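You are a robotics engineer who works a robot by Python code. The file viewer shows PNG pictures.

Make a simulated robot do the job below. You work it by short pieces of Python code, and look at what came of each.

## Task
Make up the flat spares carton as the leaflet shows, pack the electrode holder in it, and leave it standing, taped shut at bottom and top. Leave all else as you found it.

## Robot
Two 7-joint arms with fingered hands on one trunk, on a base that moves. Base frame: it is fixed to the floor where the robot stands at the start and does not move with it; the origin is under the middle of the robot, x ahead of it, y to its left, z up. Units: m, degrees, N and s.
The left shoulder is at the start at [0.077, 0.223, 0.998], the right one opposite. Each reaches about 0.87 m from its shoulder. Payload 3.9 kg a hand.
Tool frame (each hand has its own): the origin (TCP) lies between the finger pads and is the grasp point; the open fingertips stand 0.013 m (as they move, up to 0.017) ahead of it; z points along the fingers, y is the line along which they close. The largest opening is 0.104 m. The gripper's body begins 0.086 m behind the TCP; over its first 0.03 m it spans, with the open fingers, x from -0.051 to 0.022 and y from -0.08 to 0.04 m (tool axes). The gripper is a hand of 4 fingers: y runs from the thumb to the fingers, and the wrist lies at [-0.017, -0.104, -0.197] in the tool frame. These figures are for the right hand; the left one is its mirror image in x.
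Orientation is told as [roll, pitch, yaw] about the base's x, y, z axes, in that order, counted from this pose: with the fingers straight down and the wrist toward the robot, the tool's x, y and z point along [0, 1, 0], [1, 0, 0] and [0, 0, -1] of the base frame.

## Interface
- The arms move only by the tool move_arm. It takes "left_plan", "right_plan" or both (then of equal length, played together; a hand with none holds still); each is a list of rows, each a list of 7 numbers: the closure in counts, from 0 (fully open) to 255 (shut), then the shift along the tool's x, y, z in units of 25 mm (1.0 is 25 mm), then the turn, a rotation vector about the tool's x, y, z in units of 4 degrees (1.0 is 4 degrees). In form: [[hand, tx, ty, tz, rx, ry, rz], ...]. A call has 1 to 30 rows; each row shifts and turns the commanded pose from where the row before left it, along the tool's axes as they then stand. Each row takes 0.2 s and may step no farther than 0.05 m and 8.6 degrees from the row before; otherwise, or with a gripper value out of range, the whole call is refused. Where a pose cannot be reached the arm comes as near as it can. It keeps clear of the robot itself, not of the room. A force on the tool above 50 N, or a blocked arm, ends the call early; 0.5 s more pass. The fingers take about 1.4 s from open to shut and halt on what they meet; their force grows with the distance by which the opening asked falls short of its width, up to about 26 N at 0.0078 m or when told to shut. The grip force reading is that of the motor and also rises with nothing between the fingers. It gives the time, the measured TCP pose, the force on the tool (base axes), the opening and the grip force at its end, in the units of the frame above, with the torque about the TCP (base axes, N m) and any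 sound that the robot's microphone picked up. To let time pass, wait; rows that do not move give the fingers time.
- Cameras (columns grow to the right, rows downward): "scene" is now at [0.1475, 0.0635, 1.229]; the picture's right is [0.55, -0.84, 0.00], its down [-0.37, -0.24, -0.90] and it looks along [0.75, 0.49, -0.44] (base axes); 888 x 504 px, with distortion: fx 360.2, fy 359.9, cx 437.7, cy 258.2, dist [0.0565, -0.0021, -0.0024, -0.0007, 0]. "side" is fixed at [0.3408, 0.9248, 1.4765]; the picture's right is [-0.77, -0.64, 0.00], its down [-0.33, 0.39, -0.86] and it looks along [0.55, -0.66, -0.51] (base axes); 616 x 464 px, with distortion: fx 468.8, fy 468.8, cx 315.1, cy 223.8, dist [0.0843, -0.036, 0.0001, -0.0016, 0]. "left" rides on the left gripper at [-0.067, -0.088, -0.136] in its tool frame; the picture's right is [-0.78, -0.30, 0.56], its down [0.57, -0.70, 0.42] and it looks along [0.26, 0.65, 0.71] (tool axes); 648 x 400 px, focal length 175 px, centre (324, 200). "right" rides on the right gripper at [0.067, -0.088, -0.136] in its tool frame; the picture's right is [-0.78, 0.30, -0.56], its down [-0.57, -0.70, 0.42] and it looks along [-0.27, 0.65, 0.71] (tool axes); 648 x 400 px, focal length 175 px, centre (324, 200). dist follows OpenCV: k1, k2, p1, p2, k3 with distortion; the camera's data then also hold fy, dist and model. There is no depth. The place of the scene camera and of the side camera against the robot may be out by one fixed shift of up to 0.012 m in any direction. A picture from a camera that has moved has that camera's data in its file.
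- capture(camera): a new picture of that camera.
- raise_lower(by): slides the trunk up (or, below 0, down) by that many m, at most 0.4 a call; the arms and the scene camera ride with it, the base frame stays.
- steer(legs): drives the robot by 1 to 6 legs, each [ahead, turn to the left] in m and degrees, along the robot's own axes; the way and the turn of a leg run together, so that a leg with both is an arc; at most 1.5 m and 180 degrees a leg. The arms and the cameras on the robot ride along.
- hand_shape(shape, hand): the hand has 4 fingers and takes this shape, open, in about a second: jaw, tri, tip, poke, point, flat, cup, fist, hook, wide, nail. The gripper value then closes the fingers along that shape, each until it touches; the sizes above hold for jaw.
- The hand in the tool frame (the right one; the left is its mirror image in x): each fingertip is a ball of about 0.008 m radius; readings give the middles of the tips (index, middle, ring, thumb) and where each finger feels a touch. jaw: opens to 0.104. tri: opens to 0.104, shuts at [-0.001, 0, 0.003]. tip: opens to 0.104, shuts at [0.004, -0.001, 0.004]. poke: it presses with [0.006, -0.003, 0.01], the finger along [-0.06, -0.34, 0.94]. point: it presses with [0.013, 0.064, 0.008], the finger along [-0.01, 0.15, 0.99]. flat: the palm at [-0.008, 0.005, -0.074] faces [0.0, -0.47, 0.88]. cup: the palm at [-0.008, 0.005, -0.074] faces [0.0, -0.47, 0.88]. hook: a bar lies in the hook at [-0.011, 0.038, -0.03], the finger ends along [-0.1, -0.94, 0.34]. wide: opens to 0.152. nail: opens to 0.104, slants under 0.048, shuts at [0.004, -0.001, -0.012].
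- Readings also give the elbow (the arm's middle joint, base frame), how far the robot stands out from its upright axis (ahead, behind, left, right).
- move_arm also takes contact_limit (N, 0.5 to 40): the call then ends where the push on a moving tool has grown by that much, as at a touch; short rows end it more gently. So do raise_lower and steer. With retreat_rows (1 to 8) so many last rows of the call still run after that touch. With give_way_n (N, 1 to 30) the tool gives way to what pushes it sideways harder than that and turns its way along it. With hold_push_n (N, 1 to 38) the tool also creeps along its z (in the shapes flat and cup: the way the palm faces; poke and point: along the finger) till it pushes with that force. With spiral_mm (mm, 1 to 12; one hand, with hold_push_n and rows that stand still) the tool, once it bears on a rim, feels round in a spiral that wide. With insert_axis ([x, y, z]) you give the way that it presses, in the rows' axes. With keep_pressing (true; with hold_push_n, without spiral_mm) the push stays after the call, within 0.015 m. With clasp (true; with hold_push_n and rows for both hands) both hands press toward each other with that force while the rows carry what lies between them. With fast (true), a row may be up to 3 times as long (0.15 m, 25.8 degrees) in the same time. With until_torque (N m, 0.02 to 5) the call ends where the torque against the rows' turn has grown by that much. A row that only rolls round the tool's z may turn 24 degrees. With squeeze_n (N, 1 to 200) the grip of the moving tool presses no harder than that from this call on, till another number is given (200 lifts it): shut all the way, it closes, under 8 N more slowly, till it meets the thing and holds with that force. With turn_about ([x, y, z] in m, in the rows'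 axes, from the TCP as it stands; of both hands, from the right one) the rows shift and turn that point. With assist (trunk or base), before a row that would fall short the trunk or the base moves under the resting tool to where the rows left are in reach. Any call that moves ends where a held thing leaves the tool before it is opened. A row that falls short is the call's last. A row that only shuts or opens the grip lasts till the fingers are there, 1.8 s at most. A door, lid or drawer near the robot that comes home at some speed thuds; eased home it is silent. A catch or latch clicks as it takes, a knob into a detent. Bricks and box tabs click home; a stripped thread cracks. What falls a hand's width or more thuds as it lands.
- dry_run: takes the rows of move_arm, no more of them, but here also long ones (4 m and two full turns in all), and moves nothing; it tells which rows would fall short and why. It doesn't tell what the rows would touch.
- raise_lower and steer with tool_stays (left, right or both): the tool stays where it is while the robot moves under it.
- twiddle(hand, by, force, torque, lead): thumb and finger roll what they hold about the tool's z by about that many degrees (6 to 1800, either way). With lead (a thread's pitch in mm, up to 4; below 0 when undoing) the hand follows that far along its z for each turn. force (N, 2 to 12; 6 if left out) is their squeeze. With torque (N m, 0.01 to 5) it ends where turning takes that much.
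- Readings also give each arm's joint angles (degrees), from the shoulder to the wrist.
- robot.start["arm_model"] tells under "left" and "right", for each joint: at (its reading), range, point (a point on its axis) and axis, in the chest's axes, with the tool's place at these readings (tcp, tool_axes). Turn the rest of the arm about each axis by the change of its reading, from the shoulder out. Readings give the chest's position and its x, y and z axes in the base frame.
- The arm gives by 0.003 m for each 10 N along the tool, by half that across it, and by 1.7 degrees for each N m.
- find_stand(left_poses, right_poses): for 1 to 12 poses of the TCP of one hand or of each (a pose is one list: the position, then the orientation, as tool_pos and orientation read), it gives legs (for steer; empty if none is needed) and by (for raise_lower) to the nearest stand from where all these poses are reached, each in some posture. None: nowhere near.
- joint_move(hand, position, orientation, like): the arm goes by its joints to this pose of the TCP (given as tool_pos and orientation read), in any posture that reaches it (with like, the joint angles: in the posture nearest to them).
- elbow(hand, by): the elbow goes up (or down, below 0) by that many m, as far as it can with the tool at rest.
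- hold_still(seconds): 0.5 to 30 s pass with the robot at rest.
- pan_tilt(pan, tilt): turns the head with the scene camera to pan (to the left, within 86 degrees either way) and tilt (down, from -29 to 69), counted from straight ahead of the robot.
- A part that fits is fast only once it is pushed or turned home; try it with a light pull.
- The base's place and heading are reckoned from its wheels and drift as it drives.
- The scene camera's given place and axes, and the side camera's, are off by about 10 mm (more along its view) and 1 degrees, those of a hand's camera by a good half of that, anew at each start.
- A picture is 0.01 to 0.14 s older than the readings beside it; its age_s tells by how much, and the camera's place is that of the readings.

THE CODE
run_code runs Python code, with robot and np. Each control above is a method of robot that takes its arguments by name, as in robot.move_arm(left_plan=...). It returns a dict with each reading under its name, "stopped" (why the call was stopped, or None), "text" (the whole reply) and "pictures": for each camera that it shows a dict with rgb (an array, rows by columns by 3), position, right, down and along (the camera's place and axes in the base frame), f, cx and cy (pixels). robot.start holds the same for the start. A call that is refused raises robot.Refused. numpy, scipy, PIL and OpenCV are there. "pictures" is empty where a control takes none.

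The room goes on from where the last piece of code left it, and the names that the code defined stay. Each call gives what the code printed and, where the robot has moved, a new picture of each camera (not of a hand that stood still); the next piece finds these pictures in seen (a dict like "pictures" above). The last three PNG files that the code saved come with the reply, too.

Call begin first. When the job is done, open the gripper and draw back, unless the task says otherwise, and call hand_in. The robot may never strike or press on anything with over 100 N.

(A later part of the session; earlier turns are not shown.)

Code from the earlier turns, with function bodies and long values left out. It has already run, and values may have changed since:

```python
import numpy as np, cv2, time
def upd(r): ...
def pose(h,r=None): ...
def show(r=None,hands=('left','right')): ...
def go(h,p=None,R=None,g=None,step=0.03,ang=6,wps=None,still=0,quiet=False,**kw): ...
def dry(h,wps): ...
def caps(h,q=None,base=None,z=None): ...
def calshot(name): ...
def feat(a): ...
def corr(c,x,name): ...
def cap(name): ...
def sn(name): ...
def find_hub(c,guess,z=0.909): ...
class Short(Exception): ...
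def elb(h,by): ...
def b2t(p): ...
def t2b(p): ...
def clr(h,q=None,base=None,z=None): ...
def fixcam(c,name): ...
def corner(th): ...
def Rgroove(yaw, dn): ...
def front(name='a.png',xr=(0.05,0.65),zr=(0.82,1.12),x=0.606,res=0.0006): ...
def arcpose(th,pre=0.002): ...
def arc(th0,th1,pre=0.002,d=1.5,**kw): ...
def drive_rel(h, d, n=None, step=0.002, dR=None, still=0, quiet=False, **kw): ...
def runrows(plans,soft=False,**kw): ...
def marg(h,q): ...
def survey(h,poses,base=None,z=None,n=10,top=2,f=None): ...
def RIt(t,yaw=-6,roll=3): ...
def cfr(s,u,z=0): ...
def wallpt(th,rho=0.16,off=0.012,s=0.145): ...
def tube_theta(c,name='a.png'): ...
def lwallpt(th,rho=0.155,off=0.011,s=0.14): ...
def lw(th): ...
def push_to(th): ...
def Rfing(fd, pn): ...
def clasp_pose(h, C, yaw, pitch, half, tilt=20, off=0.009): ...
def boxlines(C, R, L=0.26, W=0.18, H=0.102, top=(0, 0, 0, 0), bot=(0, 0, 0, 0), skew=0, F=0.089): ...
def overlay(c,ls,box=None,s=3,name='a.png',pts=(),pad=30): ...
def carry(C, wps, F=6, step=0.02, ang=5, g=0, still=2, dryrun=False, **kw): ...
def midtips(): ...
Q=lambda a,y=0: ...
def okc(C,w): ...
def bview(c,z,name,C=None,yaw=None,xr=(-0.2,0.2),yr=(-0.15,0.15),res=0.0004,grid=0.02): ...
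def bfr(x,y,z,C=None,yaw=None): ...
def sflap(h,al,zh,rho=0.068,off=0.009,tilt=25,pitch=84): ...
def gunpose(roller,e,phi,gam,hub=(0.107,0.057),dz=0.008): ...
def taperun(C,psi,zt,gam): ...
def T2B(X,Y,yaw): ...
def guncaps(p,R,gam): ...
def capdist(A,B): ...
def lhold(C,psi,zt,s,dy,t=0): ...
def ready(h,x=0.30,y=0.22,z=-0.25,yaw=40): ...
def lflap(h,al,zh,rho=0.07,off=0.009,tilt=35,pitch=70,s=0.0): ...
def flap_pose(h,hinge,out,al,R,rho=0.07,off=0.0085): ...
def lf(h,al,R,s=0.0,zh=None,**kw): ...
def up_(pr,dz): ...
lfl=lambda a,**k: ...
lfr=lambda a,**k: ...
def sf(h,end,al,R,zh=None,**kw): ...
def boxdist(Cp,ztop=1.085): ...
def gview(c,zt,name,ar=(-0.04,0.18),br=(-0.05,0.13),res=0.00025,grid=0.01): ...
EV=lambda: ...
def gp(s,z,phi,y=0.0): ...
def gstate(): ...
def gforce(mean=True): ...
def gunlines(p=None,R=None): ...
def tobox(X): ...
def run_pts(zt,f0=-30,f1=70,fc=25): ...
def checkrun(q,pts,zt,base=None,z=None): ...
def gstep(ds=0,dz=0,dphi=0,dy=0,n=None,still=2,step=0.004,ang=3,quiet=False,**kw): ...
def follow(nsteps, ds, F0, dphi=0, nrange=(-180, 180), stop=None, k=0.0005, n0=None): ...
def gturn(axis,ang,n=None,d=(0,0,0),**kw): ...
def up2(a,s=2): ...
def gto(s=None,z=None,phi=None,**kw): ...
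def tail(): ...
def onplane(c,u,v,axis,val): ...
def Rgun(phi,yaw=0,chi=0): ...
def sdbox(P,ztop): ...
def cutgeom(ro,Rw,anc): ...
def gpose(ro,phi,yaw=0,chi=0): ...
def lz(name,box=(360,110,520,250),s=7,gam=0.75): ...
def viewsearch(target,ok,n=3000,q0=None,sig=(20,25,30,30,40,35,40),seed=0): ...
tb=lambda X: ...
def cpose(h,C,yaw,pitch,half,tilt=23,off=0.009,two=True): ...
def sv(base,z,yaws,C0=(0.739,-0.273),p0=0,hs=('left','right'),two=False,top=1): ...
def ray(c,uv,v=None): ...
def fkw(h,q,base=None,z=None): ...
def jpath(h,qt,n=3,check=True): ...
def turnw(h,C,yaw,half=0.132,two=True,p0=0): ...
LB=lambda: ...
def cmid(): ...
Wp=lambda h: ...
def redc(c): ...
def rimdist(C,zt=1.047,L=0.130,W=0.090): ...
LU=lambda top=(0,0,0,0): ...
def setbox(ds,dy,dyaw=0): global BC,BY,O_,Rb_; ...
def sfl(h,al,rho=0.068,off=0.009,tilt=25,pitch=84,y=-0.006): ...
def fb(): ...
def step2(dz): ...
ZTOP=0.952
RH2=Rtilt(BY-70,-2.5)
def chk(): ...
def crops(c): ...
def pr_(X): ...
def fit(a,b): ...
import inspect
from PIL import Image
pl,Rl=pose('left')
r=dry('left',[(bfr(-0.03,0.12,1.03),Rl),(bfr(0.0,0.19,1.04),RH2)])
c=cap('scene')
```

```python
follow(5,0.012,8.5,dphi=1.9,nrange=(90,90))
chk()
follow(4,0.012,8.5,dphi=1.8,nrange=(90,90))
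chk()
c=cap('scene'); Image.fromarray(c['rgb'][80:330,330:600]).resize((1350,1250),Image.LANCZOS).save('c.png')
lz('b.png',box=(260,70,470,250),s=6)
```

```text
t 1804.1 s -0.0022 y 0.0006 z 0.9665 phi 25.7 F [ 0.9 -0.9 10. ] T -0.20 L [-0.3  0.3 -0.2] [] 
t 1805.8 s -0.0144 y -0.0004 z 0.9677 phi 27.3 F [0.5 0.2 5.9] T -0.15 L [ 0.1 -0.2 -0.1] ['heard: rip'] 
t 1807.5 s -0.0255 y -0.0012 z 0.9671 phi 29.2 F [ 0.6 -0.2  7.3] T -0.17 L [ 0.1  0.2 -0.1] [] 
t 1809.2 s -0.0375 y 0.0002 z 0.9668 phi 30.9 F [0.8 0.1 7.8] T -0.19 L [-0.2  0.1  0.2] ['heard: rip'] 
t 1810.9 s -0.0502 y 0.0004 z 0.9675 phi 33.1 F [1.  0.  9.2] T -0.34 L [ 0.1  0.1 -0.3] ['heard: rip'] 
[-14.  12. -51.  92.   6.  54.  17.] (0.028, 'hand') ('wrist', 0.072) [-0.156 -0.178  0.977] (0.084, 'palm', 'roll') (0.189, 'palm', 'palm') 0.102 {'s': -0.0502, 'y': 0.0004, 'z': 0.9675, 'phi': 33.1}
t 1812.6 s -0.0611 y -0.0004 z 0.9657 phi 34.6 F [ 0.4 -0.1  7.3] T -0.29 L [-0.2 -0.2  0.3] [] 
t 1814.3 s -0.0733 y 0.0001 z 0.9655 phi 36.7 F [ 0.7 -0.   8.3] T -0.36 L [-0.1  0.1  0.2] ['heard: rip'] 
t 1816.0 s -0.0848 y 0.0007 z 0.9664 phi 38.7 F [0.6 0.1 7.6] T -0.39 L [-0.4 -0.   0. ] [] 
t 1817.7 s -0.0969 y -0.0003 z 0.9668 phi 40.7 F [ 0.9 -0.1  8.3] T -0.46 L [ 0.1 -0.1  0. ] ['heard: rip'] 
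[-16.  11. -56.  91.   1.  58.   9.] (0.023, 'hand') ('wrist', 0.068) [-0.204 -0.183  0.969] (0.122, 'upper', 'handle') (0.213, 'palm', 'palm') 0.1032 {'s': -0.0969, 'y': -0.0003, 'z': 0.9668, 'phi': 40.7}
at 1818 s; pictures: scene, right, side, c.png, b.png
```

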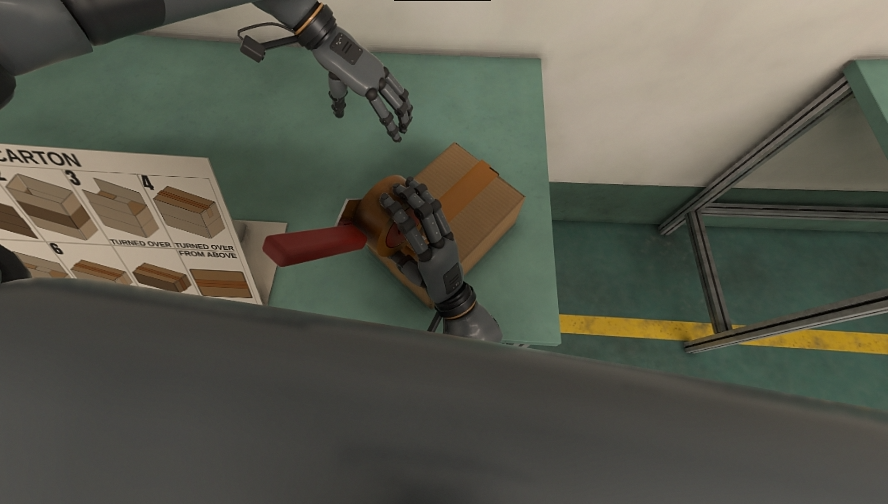

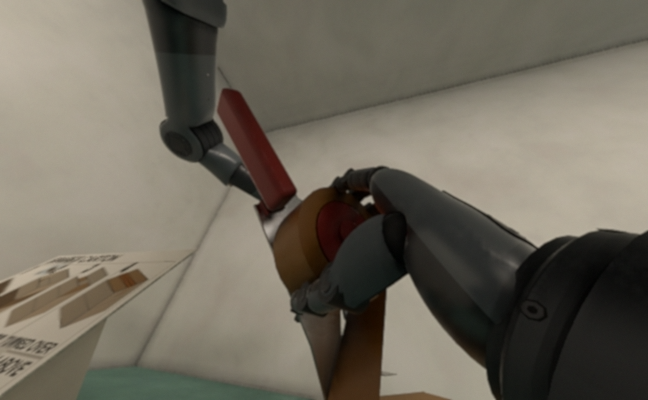

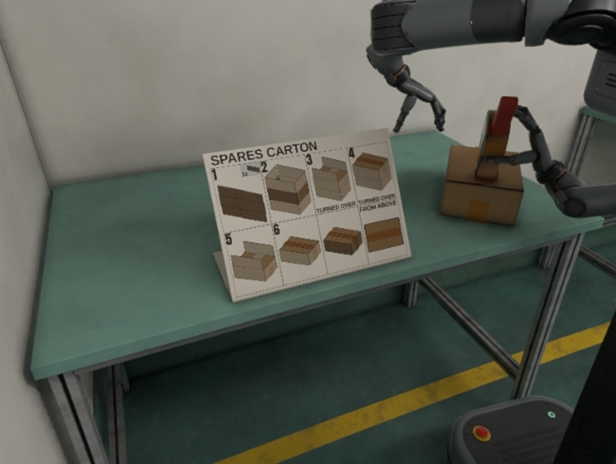

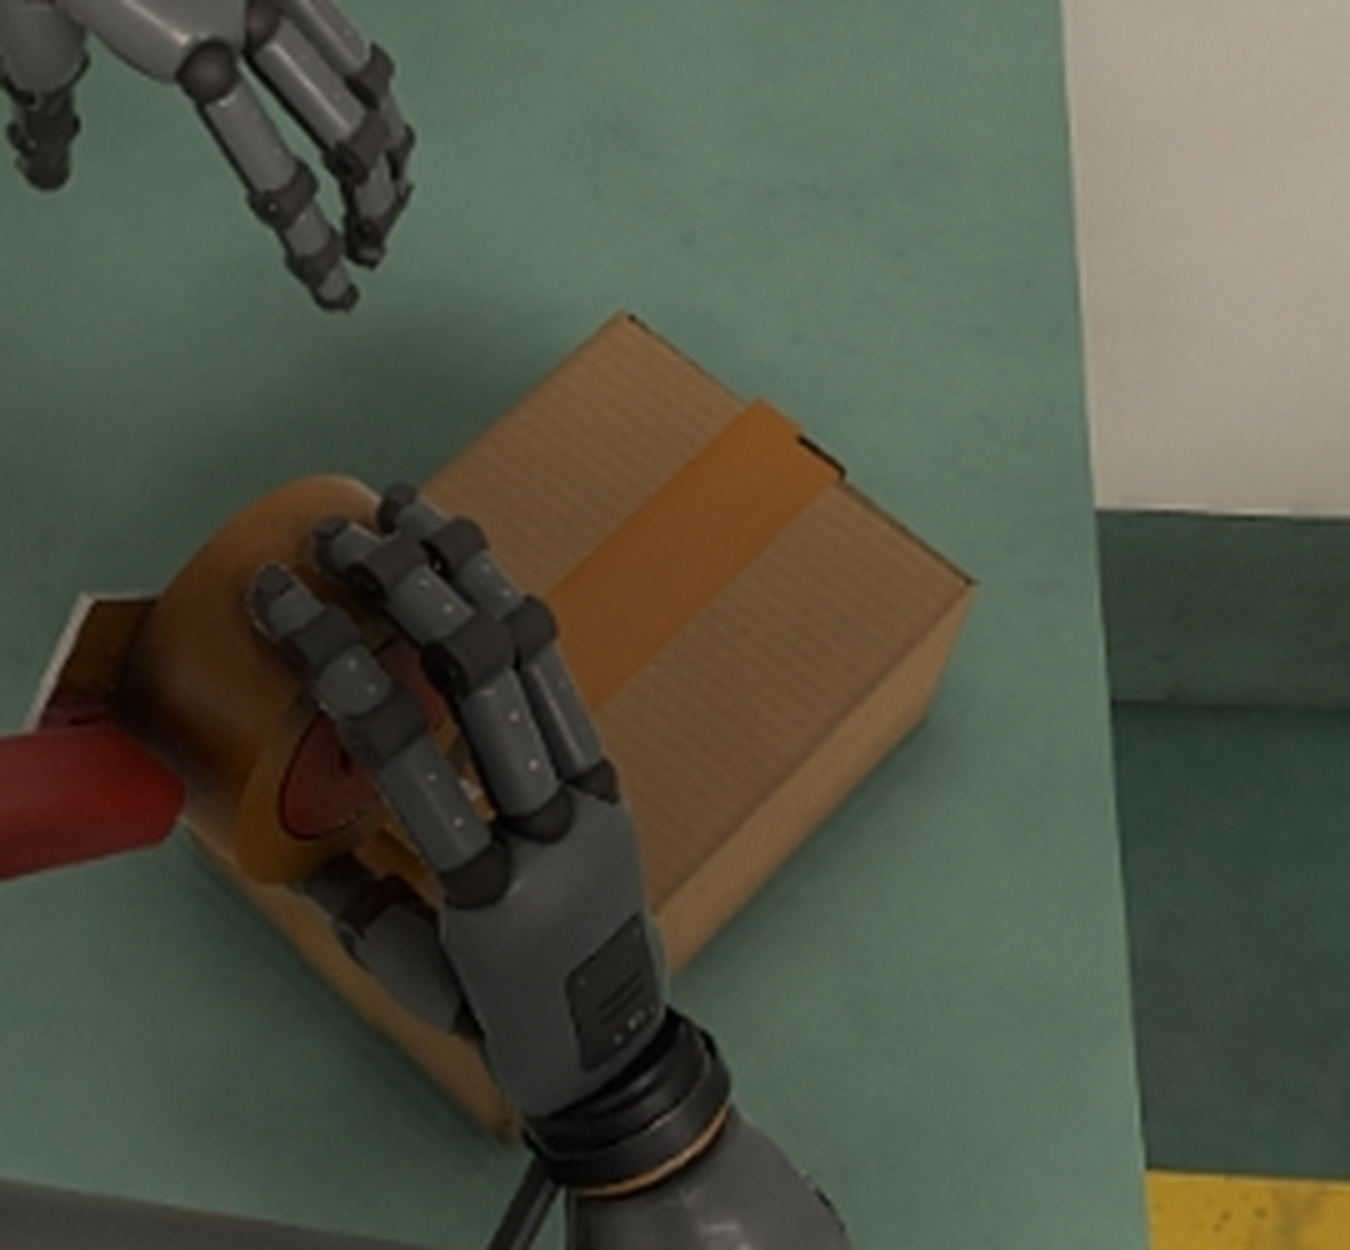

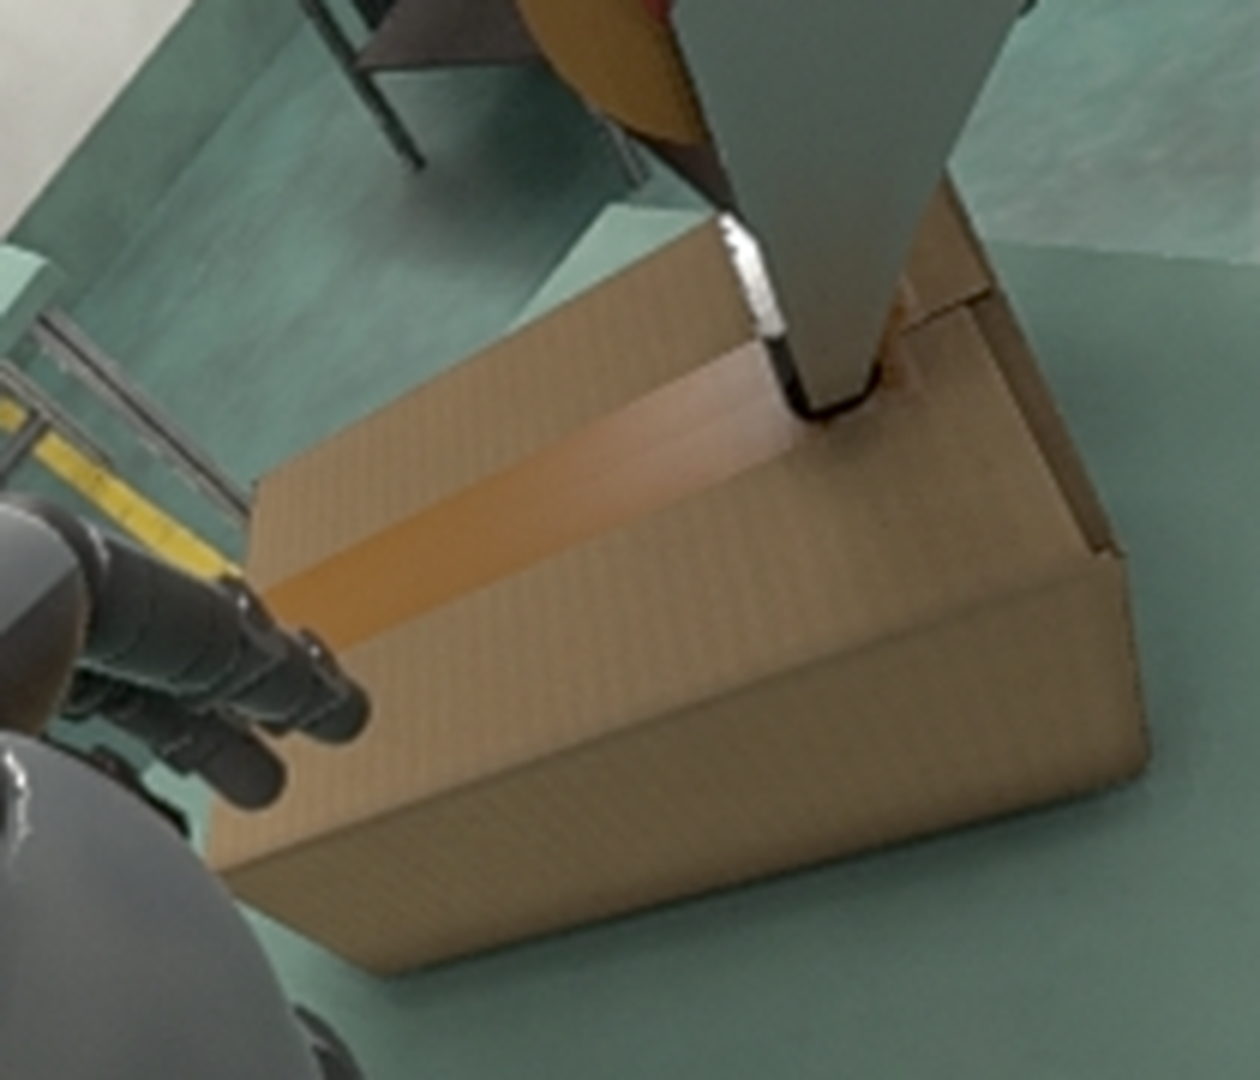

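```python
r=dry('left',[(bfr(0.05,0.10,1.03),RH2),(bfr(0.05,0.0,1.0),RH2),(bfr(0.05,0.0,0.965),RH2)]); print(r if isinstance(r,str) else r['text'])
go('left',bfr(0.05,0.10,1.03),RH2,step=0.02); chk()
go('left',bfr(0.05,0.0,0.995),RH2,step=0.015,still=1); chk()
c=cap('left'); Image.fromarray(c['rgb']).resize((1296,800),Image.LANCZOS).save('b.png')
```

```text
every row is in reach
left fingertips at the last pose, as now bent (base frame): [[0.692, -0.358, 0.965], [0.708, -0.375, 0.964], [0.723, -0.394, 0.968], [0.789, -0.288, 0.962]]
L p[ 0.8376 -0.2922  1.0322] z[-0.03 -0.02 -1.  ] y[-0.75 -0.66  0.04] F[-0.3  0.4  0.9] T[ 0.01  0.01 -0.01] gap 0.1012 gf 0.1 q[ 61  53 -68  88 115 -62 -69]
  t 1819.4 stopped: None ['right_touch: [[0.0118, 0.0567, -0.0187], [-0.0106, 0.0613, -0.0016], [-0.0331, 0.0581, -0.0189], [-0.0007, -0.0448, 0.0036]]', "left joints allow a turn about the tool's z of: [130.0, -40.0]"]
[-16.  11. -56.  91.   1.  58.   9.] (0.023, 'hand') ('wrist', 0.068) [-0.204 -0.183  0.969] (0.108, 'cam', 'roll') (0.173, 'palm', 'palm') 0.1023 {'s': -0.097, 'y': -0.0003, 'z': 0.9668, 'phi': 40.6}
L p[ 0.7452 -0.3266  0.9931] z[-0.04 -0.03 -1.  ] y[-0.75 -0.66  0.05] F[0.  0.  0.4] T[ 0.   -0.01  0.  ] gap 0.1012 gf 0.0 q[ 59  48 -75  98 105 -50 -57]
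  t 1821.7 stopped: None ['right_touch: [[0.0121, 0.0568, -0.0188], [-0.0114, 0.0611, -0.0007], [-0.0337, 0.0577, -0.0194], [-0.0006, -0.0451, 0.0025]]', "left joints allow a turn about the tool's z of: [140.0, -40.0]"]
[-16.  11. -56.  90.   1.  58.   9.] (0.023, 'hand') ('wrist', 0.067) [-0.204 -0.183  0.969] (0.026, 'cam', 'roll') (0.105, 'cam', 'palm') 0.1026 {'s': -0.0973, 'y': -0.0004, 'z': 0.9667, 'phi': 40.5}
at 1822 s; pictures: scene, left, side, b.png
```

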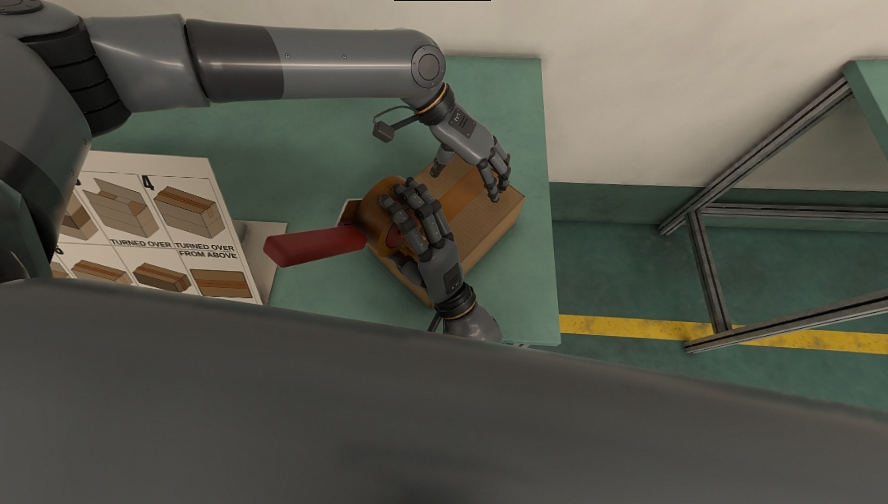

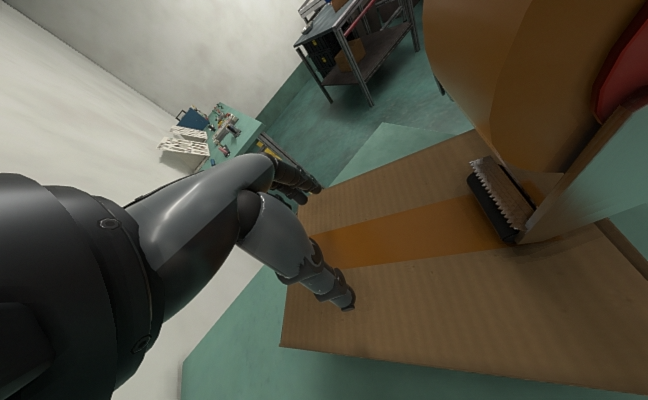

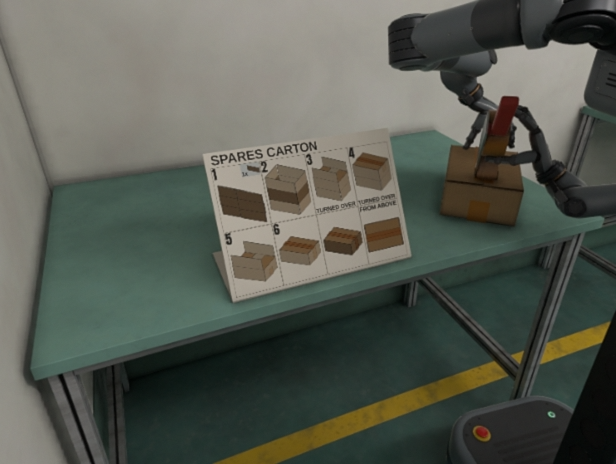

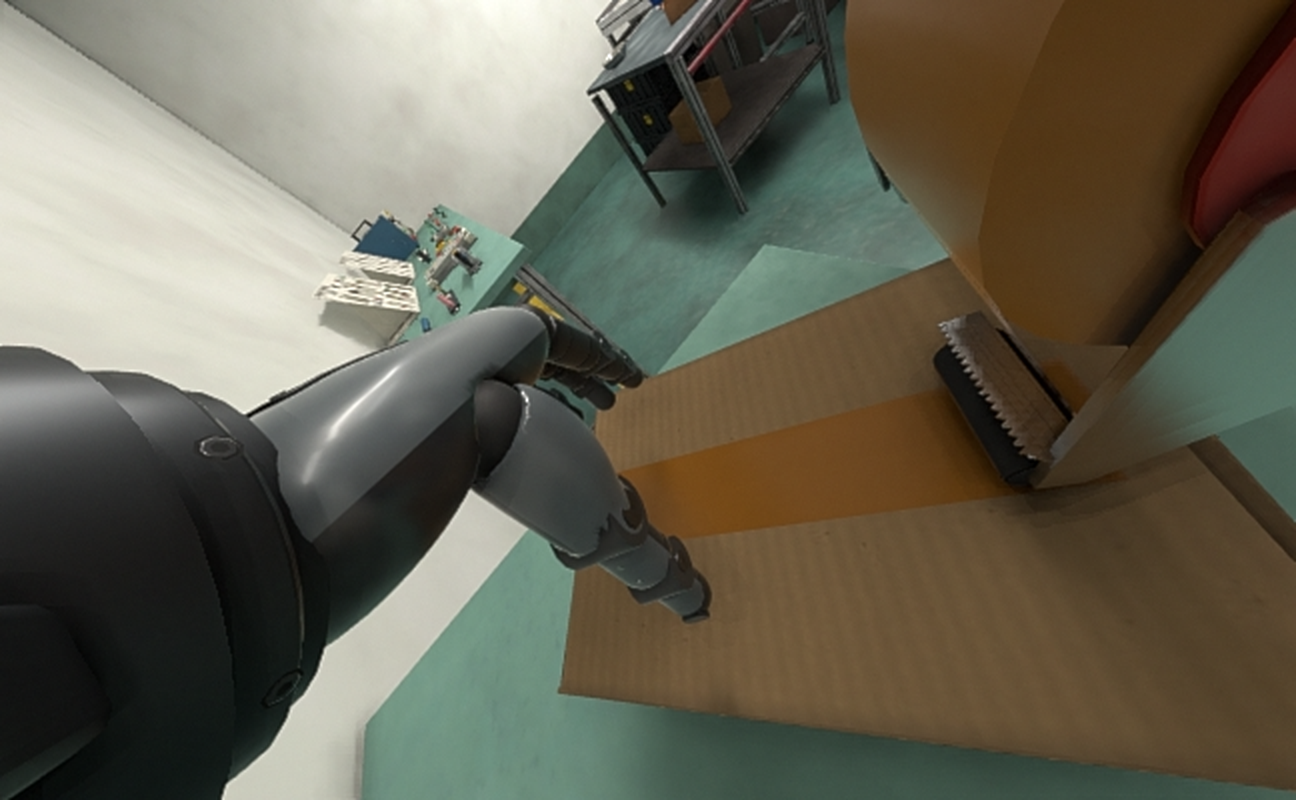

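```python
follow(1,0.012,8,dphi=1.0,nrange=(90,90))
go('left',bfr(0.06,0.0,0.975),RH2,step=0.008,still=1); chk()
r=upd(robot.move_arm(left_plan=[[0,0,0,0,0,0,0]]*12,hold_push_n=15,keep_pressing=True)); show(r) if False else None
print(r['stopped'],r['left_tool_pos'] if 'left_tool_pos' in r else pose('left')[0],r.get('left_mean force'),r['left_wrist_force']); chk(); print(gforce())
```

```text
t 1823.4 s -0.1079 y -0.0005 z 0.9658 phi 41.6 F [ 0.5 -0.   7.5] T -0.41 L [ 0.4 -0.3 -0.2] [] 
L p[ 0.7499 -0.3374  0.9755] z[-0.03 -0.03 -1.  ] y[-0.75 -0.66  0.05] F[ 0.1  0.  -0.5] T[ 0.03 -0.03 -0.01] gap 0.1012 gf 0.0 q[ 58  45 -75  94 104 -49 -58]
  t 1824.7 stopped: None ['right_touch: [[0.0126, 0.0568, -0.0197], [-0.0103, 0.0614, -0.0012], [-0.0326, 0.0583, -0.0192], [-0.0016, -0.0447, 0.0031]]', "left joints allow a turn about the tool's z of: [140.0, -40.0]"]
[-17.  11. -57.  90.  -0.  58.   8.] (0.025, 'hand') ('wrist', 0.069) [-0.215 -0.185  0.968] (0.04, 'cam', 'roll') (0.115, 'cam', 'palm') 0.1024 {'s': -0.108, 'y': -0.0005, 'z': 0.9658, 'phi': 41.6}
None [0.7496, -0.3374, 0.9637] [0.45, 1.97, 12.08] [0.1, 2.9, 14.3]
[-17.  11. -57.  90.  -0.  58.   8.] (0.025, 'hand') ('wrist', 0.069) [-0.216 -0.185  0.968] (0.041, 'cam', 'roll') (0.116, 'cam', 'palm') 0.1037 {'s': -0.1104, 'y': -0.0019, 'z': 0.9659, 'phi': 41.7}
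[ 0.5 -0.1  7. ]
at 1828 s; pictures: scene, right, left, side
```

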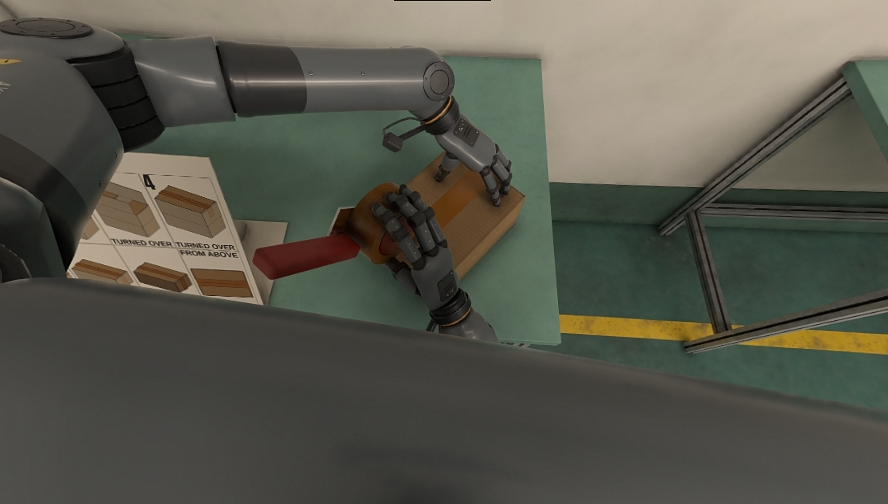

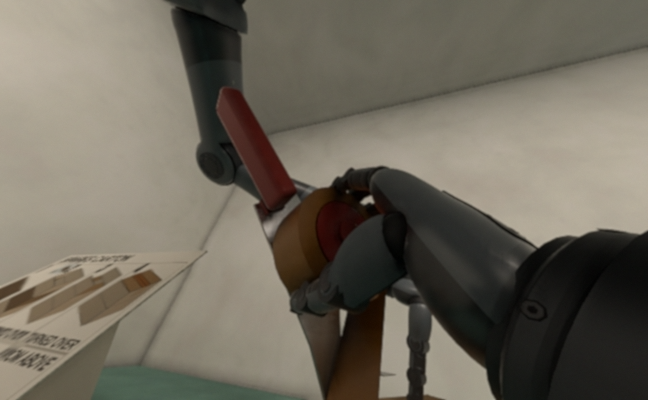

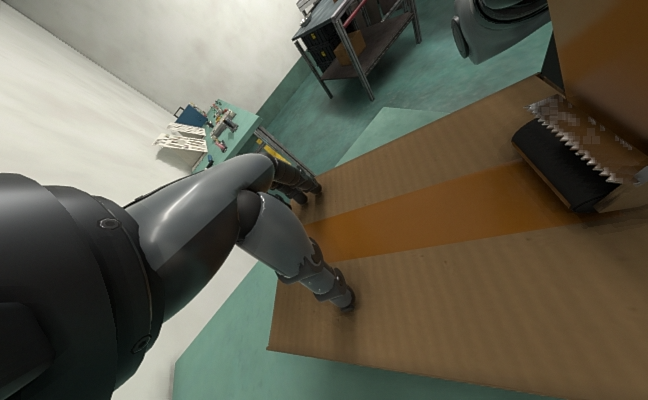

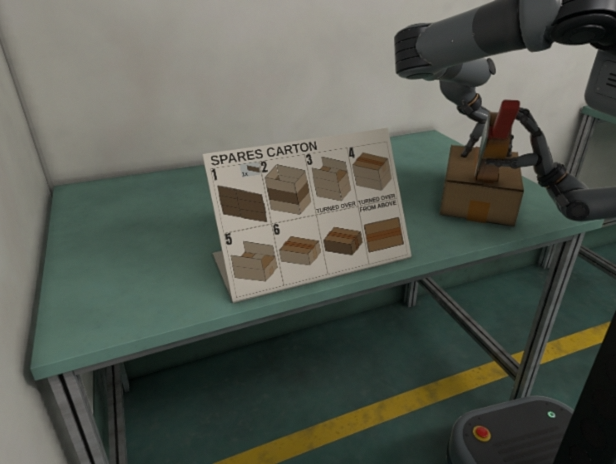

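```python
follow(2,0.005,7,dphi=0.8,nrange=(90,90))
follow(6,0.0035,6,dphi=0.8,nrange=(90,180),n0=90)
chk()
lz('b.png',box=(420,30,648,260),s=5)
c=cap('side'); Image.fromarray(c['rgb'][100:250,420:570]).resize((1050,1050),Image.LANCZOS).save('c.png')
```

```text
t 1828.9 s -0.1154 y -0.0011 z 0.9658 phi 42.2 F [ 0.7 -0.1  5.2] T -0.24 L [-2.9  1.8 14.7] ['heard: rip'] 
t 1830.2 s -0.1196 y -0.0003 z 0.9654 phi 43.1 F [ 0.5 -0.6  6.8] T -0.42 L [-2.5  1.8 14.4] [] 
t 1831.3 s -0.1230 y -0.0007 z 0.9661 phi 44.1 F [ 0.5 -0.1  6.5] T -0.37 L [-2.5  1.5 14.5] [] 
t 1832.4 s -0.1278 y 0.0001 z 0.9654 phi 44.8 F [ 0.5 -0.2  6.2] T -0.37 L [-2.6  1.6 14.2] [] 
t 1833.5 s -0.1310 y 0.0000 z 0.9660 phi 45.4 F [ 0.3 -0.3  4.2] T -0.25 L [-2.4  1.  15. ] [] 
t 1834.6 s -0.1351 y -0.0022 z 0.9647 phi 46.2 F [0.3 0.3 5.4] T -0.27 L [-2.4  1.  14.2] [] 
t 1835.7 s -0.1373 y 0.0004 z 0.9652 phi 46.9 F [ 0.3 -0.1  4.9] T -0.32 L [-2.7  1.8 14.9] [] 
t 1836.8 s -0.1438 y -0.0001 z 0.9633 phi 47.4 F [-1.6 -0.1  3. ] T 0.09 L [-2.1  1.  14.4] [] 
[-19.  10. -61.  88.  -4.  61.   1.] (0.036, 'hand') ('wrist', 0.072) [-0.249 -0.188  0.96 ] (0.083, 'cam', 'roll') (0.143, 'cam', 'palm') 0.1032 {'s': -0.1438, 'y': -0.0001, 'z': 0.9633, 'phi': 47.4}
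at 1839 s; pictures: scene, right, left, side, b.png, c.png
```

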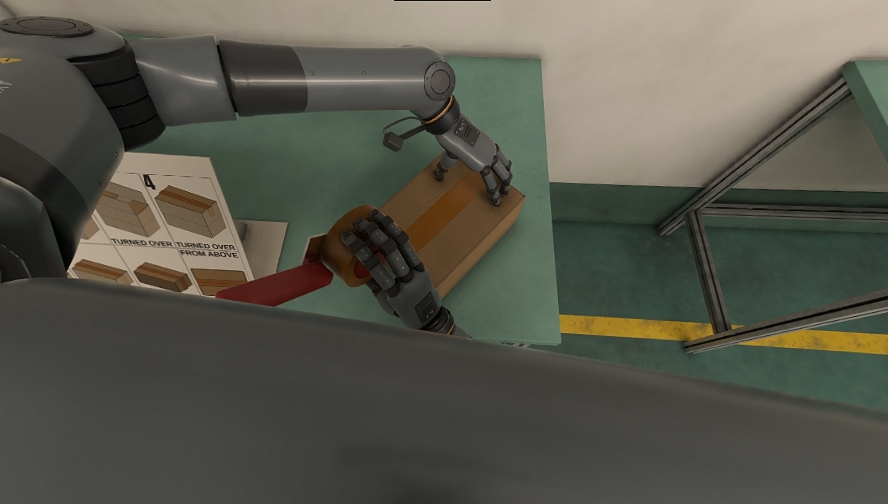

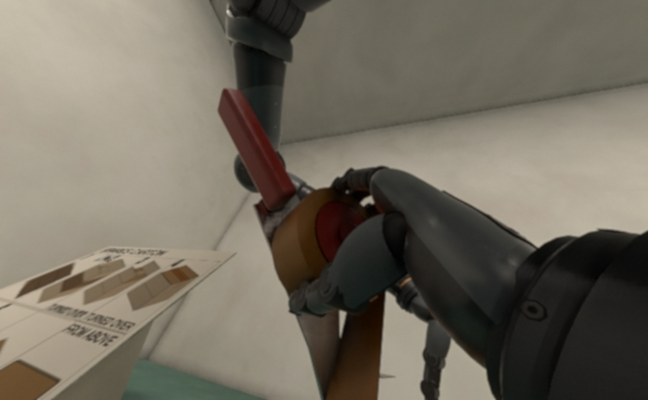

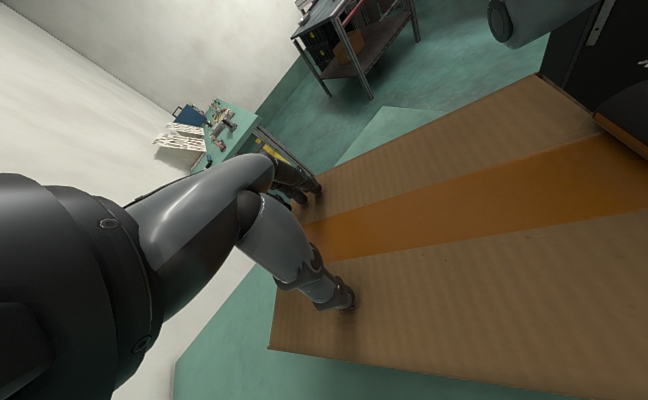

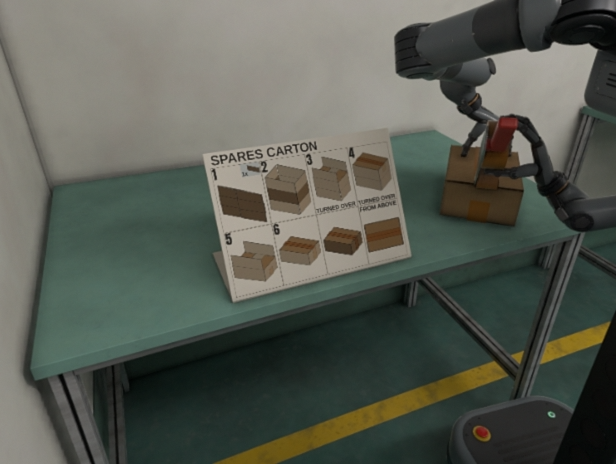

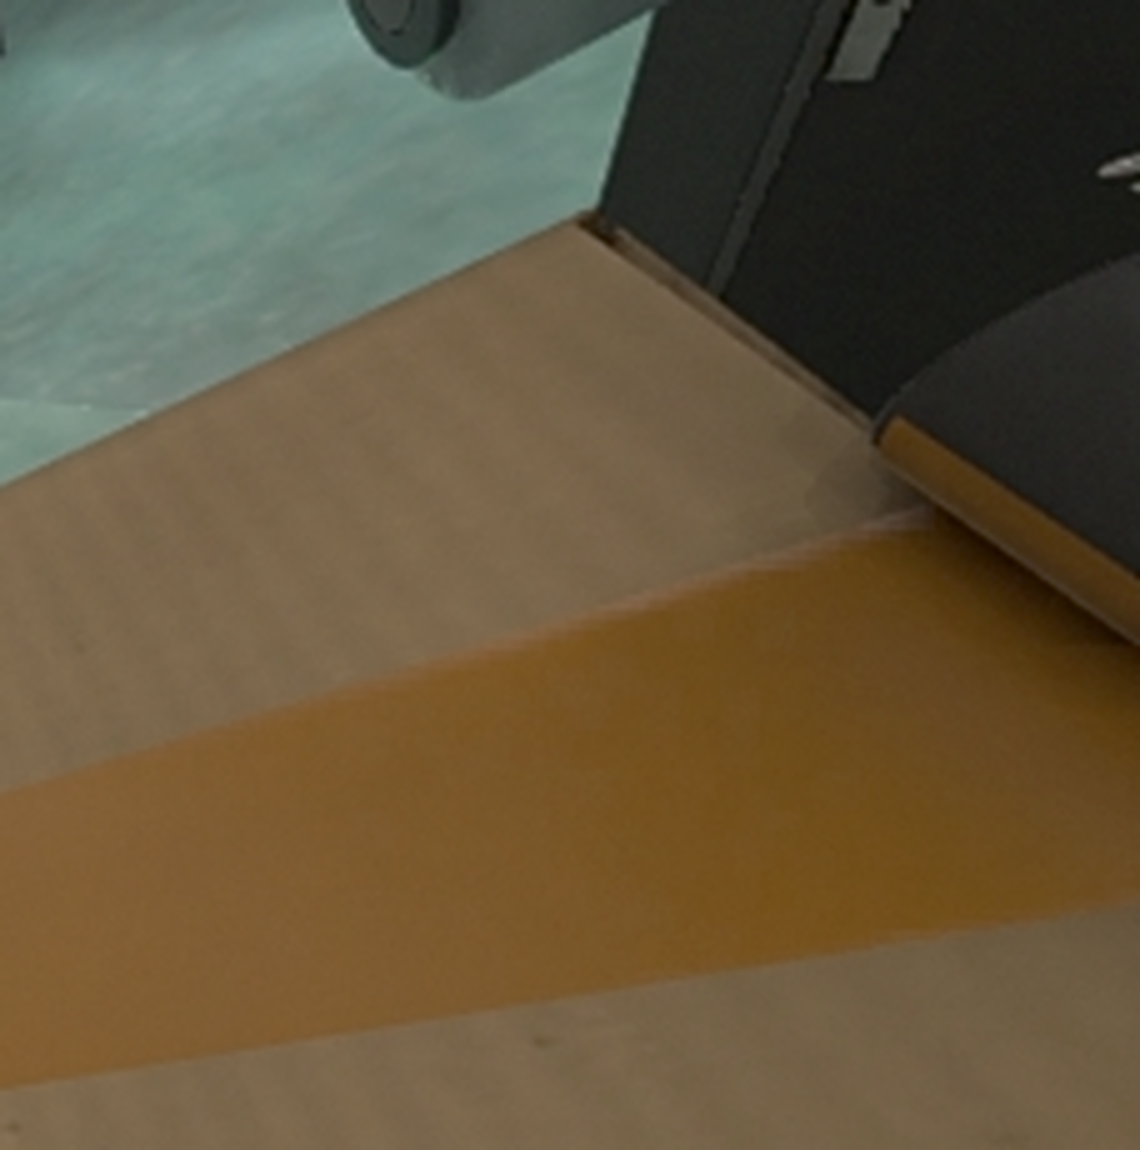

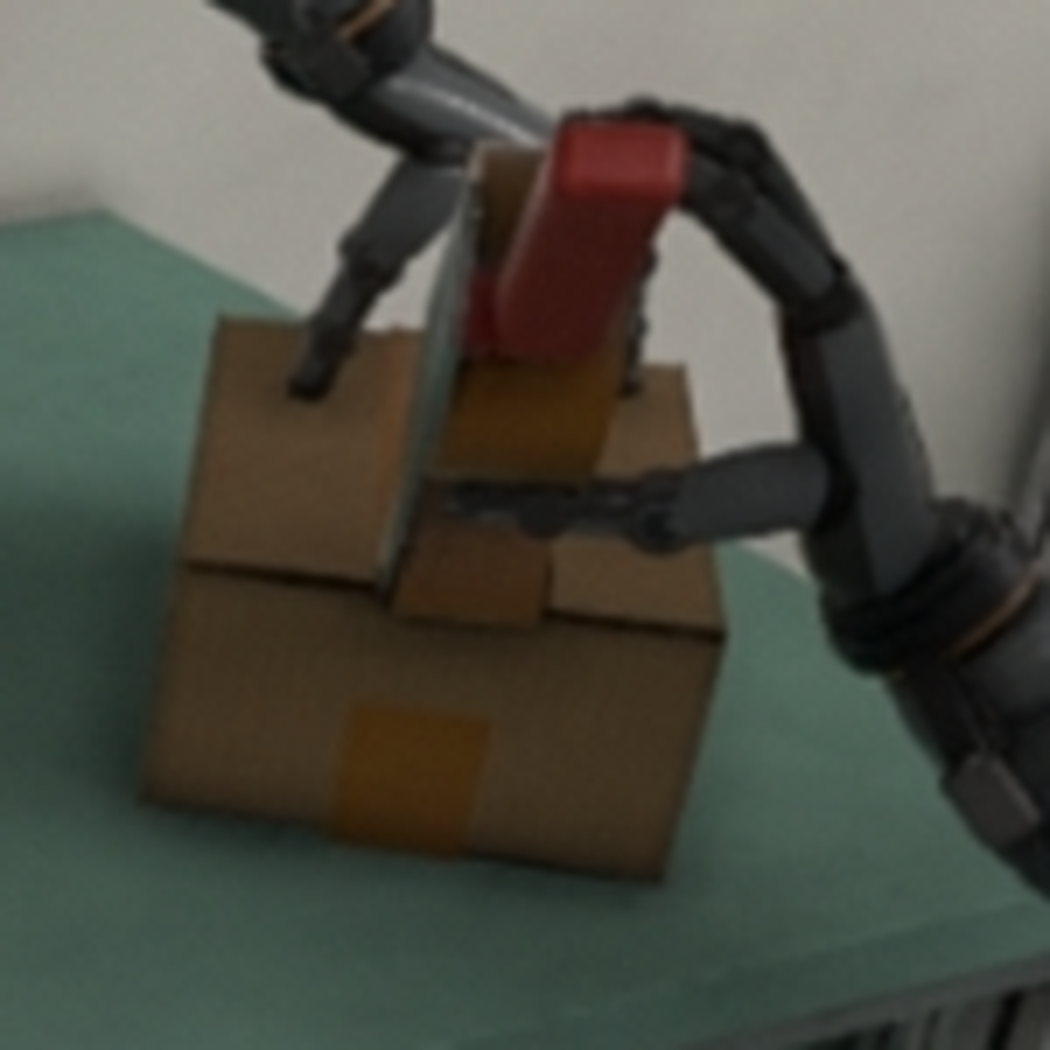

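```python
follow(8,0.003,5.5,dphi=0.0,nrange=(110,180),n0=125)
chk()
c=cap('side'); Image.fromarray(c['rgb'][100:250,420:570]).resize((1050,1050),Image.LANCZOS).save('c.png')
```

```text
t 1841.8 s -0.1462 y 0.0003 z 0.9603 phi 47.1 F [-3.7 -0.3  3.8] T 0.19 L [-1.6  1.7 14.5] [] 
t 1843.2 s -0.1478 y 0.0003 z 0.9599 phi 47.1 F [-2.6  0.5  2.2] T 0.14 L [-2.   2.  14.9] [] 
t 1844.8 s -0.1502 y -0.0003 z 0.9596 phi 47.3 F [-3.1 -0.3  6.1] T 0.04 L [-1.7  2.1 14.5] [] 
t 1846.2 s -0.1533 y 0.0014 z 0.9561 phi 47.2 F [-1.5 -0.1  1. ] T 0.11 L [-2.3  2.1 15.1] [] 
t 1847.7 s -0.1518 y -0.0009 z 0.9519 phi 47.1 F [-2.2  0.   0.5] T 0.17 L [-2.1  1.7 14.8] [] 
t 1849.2 s -0.1523 y -0.0000 z 0.9480 phi 47.0 F [-2.8 -0.4  0.6] T 0.28 L [-2.   1.6 15. ] [] 
t 1850.7 s -0.1523 y 0.0003 z 0.9439 phi 46.6 F [-3.9  0.2  0.6] T 0.42 L [-1.6  2.  15. ] ['heard: rip'] 
t 1852.2 s -0.1511 y 0.0007 z 0.9414 phi 46.6 F [-4.6 -0.2  0.7] T 0.42 L [-1.4  2.1 14.3] [] 
[-18.   8. -61.  82.  -3.  64.   0.] (0.03, 'hand') ('wrist', 0.057) [-0.257 -0.187  0.939] (0.093, 'cam', 'roll') (0.148, 'cam', 'palm') 0.1034 {'s': -0.1511, 'y': 0.0007, 'z': 0.9414, 'phi': 46.6}
at 1853 s; pictures: scene, right, side, c.png
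```

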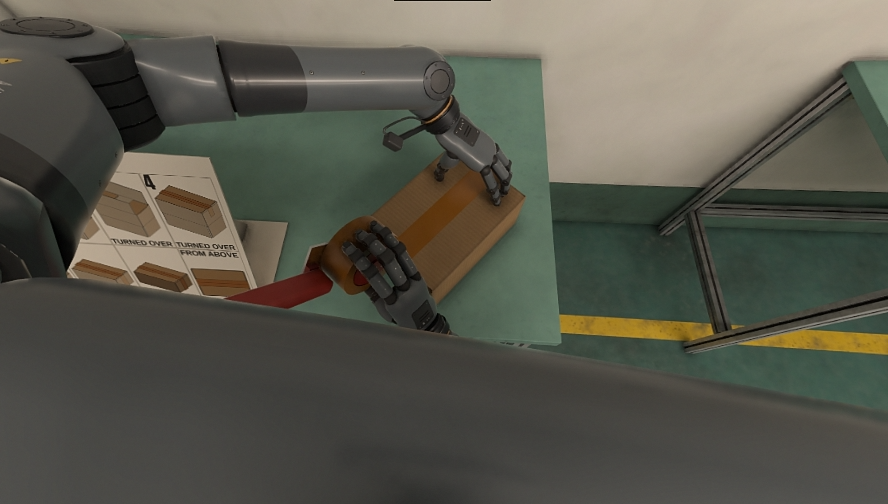

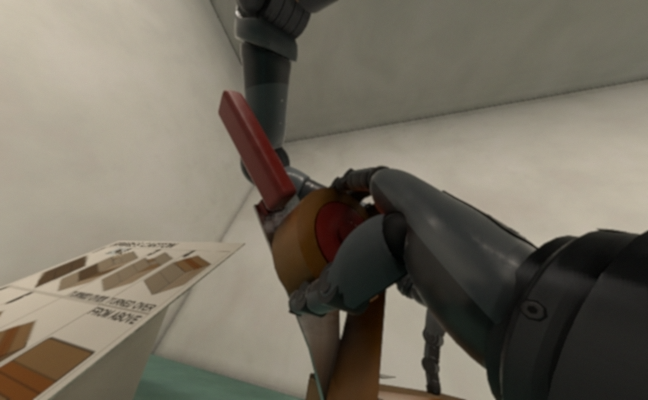

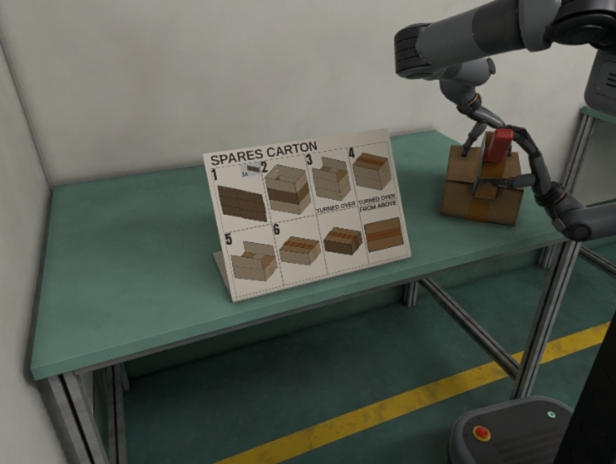

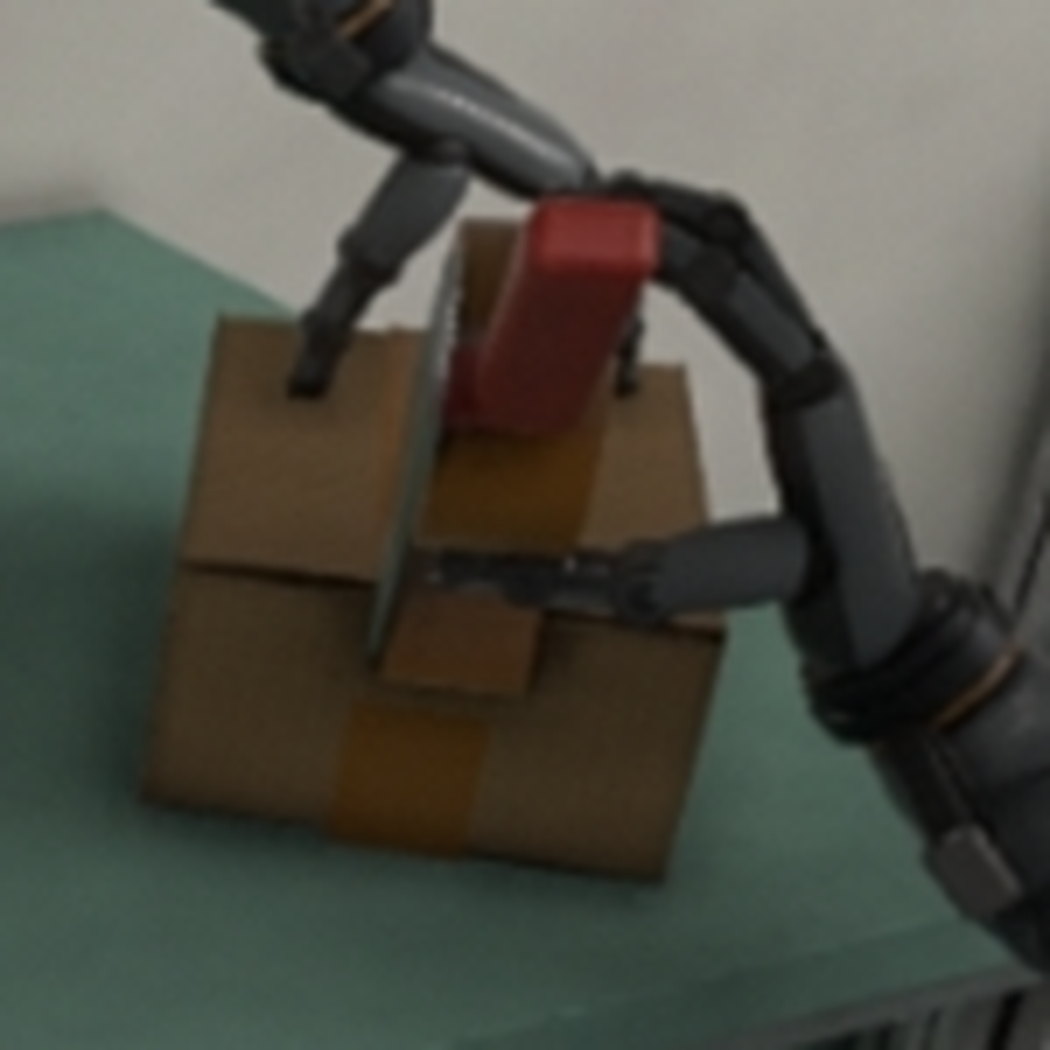

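```python
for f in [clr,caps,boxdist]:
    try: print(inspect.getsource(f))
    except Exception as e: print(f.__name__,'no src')
C=caps('right')
for k,v in C.items(): print(k,[np.round(b2t(x),3) if np.ndim(x) else x for x in v])
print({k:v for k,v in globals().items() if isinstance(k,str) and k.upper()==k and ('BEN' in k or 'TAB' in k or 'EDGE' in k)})
```

```text
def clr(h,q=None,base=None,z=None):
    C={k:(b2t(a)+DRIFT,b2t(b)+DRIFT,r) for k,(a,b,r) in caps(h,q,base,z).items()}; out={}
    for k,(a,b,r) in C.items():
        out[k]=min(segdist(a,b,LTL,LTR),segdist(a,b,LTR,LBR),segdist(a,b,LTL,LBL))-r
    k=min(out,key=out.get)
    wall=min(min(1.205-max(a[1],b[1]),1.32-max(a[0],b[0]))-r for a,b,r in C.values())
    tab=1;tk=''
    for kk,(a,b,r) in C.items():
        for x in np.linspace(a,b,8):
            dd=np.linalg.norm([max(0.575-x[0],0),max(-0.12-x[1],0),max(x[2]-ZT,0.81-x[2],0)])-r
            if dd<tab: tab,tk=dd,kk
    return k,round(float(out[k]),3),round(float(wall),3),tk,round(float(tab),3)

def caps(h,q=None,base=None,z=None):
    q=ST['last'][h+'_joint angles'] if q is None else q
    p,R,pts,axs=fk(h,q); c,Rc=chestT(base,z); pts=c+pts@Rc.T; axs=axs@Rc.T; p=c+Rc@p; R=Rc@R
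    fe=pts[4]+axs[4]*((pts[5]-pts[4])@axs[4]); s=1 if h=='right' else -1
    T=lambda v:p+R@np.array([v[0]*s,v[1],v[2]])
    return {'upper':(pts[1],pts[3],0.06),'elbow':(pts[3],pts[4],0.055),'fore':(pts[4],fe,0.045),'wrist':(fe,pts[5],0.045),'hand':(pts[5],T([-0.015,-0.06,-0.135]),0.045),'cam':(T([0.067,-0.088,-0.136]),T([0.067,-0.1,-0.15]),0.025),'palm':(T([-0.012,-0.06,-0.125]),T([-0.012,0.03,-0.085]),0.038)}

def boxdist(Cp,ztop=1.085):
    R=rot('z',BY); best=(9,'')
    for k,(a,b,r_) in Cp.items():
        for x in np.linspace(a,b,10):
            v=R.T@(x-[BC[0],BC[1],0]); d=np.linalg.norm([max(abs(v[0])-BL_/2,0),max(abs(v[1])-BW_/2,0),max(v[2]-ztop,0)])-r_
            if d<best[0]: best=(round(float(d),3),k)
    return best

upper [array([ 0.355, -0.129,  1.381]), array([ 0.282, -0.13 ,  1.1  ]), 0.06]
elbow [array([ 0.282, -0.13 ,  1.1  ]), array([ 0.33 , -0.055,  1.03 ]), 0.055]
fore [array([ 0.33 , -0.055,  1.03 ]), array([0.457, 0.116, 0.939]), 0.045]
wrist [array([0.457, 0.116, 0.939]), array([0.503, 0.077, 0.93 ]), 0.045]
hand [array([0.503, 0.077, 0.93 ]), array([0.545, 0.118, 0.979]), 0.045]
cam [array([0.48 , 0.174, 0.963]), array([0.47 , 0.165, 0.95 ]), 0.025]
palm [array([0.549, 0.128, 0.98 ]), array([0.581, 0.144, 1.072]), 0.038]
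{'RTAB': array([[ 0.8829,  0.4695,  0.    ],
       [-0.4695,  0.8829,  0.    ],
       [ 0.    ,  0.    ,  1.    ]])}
at 1853 s; pictures: none, as the robot has not moved
```

```python
follow(7,0.0075,6,nrange=(180,180),n0=180,stop=lambda g:g['z']<ZTOP-0.0595)
chk()
c=cap('side'); Image.fromarray(c['rgb'][100:250,420:570]).resize((1050,1050),Image.LANCZOS).save('c.png')
```

```text
t 1856.4 s -0.1520 y -0.0009 z 0.9344 phi 46.5 F [-5.1  0.3  0.7] T 0.54 L [-1.4  1.6 14.7] ['heard: rip'] 
t 1858.1 s -0.1516 y -0.0003 z 0.9267 phi 46.4 F [-5.2  0.4  0.2] T 0.58 L [-1.4  1.5 15. ] [] 
t 1859.8 s -0.1511 y 0.0008 z 0.9196 phi 46.5 F [-5.5 -0.2  0.4] T 0.56 L [-0.8  1.7 14.9] [] 
t 1861.5 s -0.1513 y -0.0007 z 0.9119 phi 46.5 F [-5.3 -0.4  0.1] T 0.61 L [-1.3  1.9 14.5] ['heard: rip'] 
t 1863.3 s -0.1512 y 0.0004 z 0.9041 phi 46.3 F [-6.   0.3  0.6] T 0.64 L [-1.   2.4 14.6] [] 
t 1865.0 s -0.1510 y 0.0010 z 0.8971 phi 46.1 F [-6.4  0.5  0.6] T 0.61 L [-0.8  1.2 14.5] ['heard: snap, rip'] 
t 1866.8 s -0.1514 y -0.0007 z 0.8873 phi 46.3 F [-6.5  0.   0.5] T 0.67 L [-1.   2.  14.5] ['heard: rip'] 
[-13.   4. -62.  67.   0.  74.  -0.] (0.02, 'palm') ('hand', 0.02) [-0.256 -0.19   0.886] (0.115, 'cam', 'roll') (0.161, 'cam', 'palm') 0.1041 {'s': -0.1514, 'y': -0.0007, 'z': 0.8873, 'phi': 46.3}
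at 1868 s; pictures: scene, right, side, c.png
```

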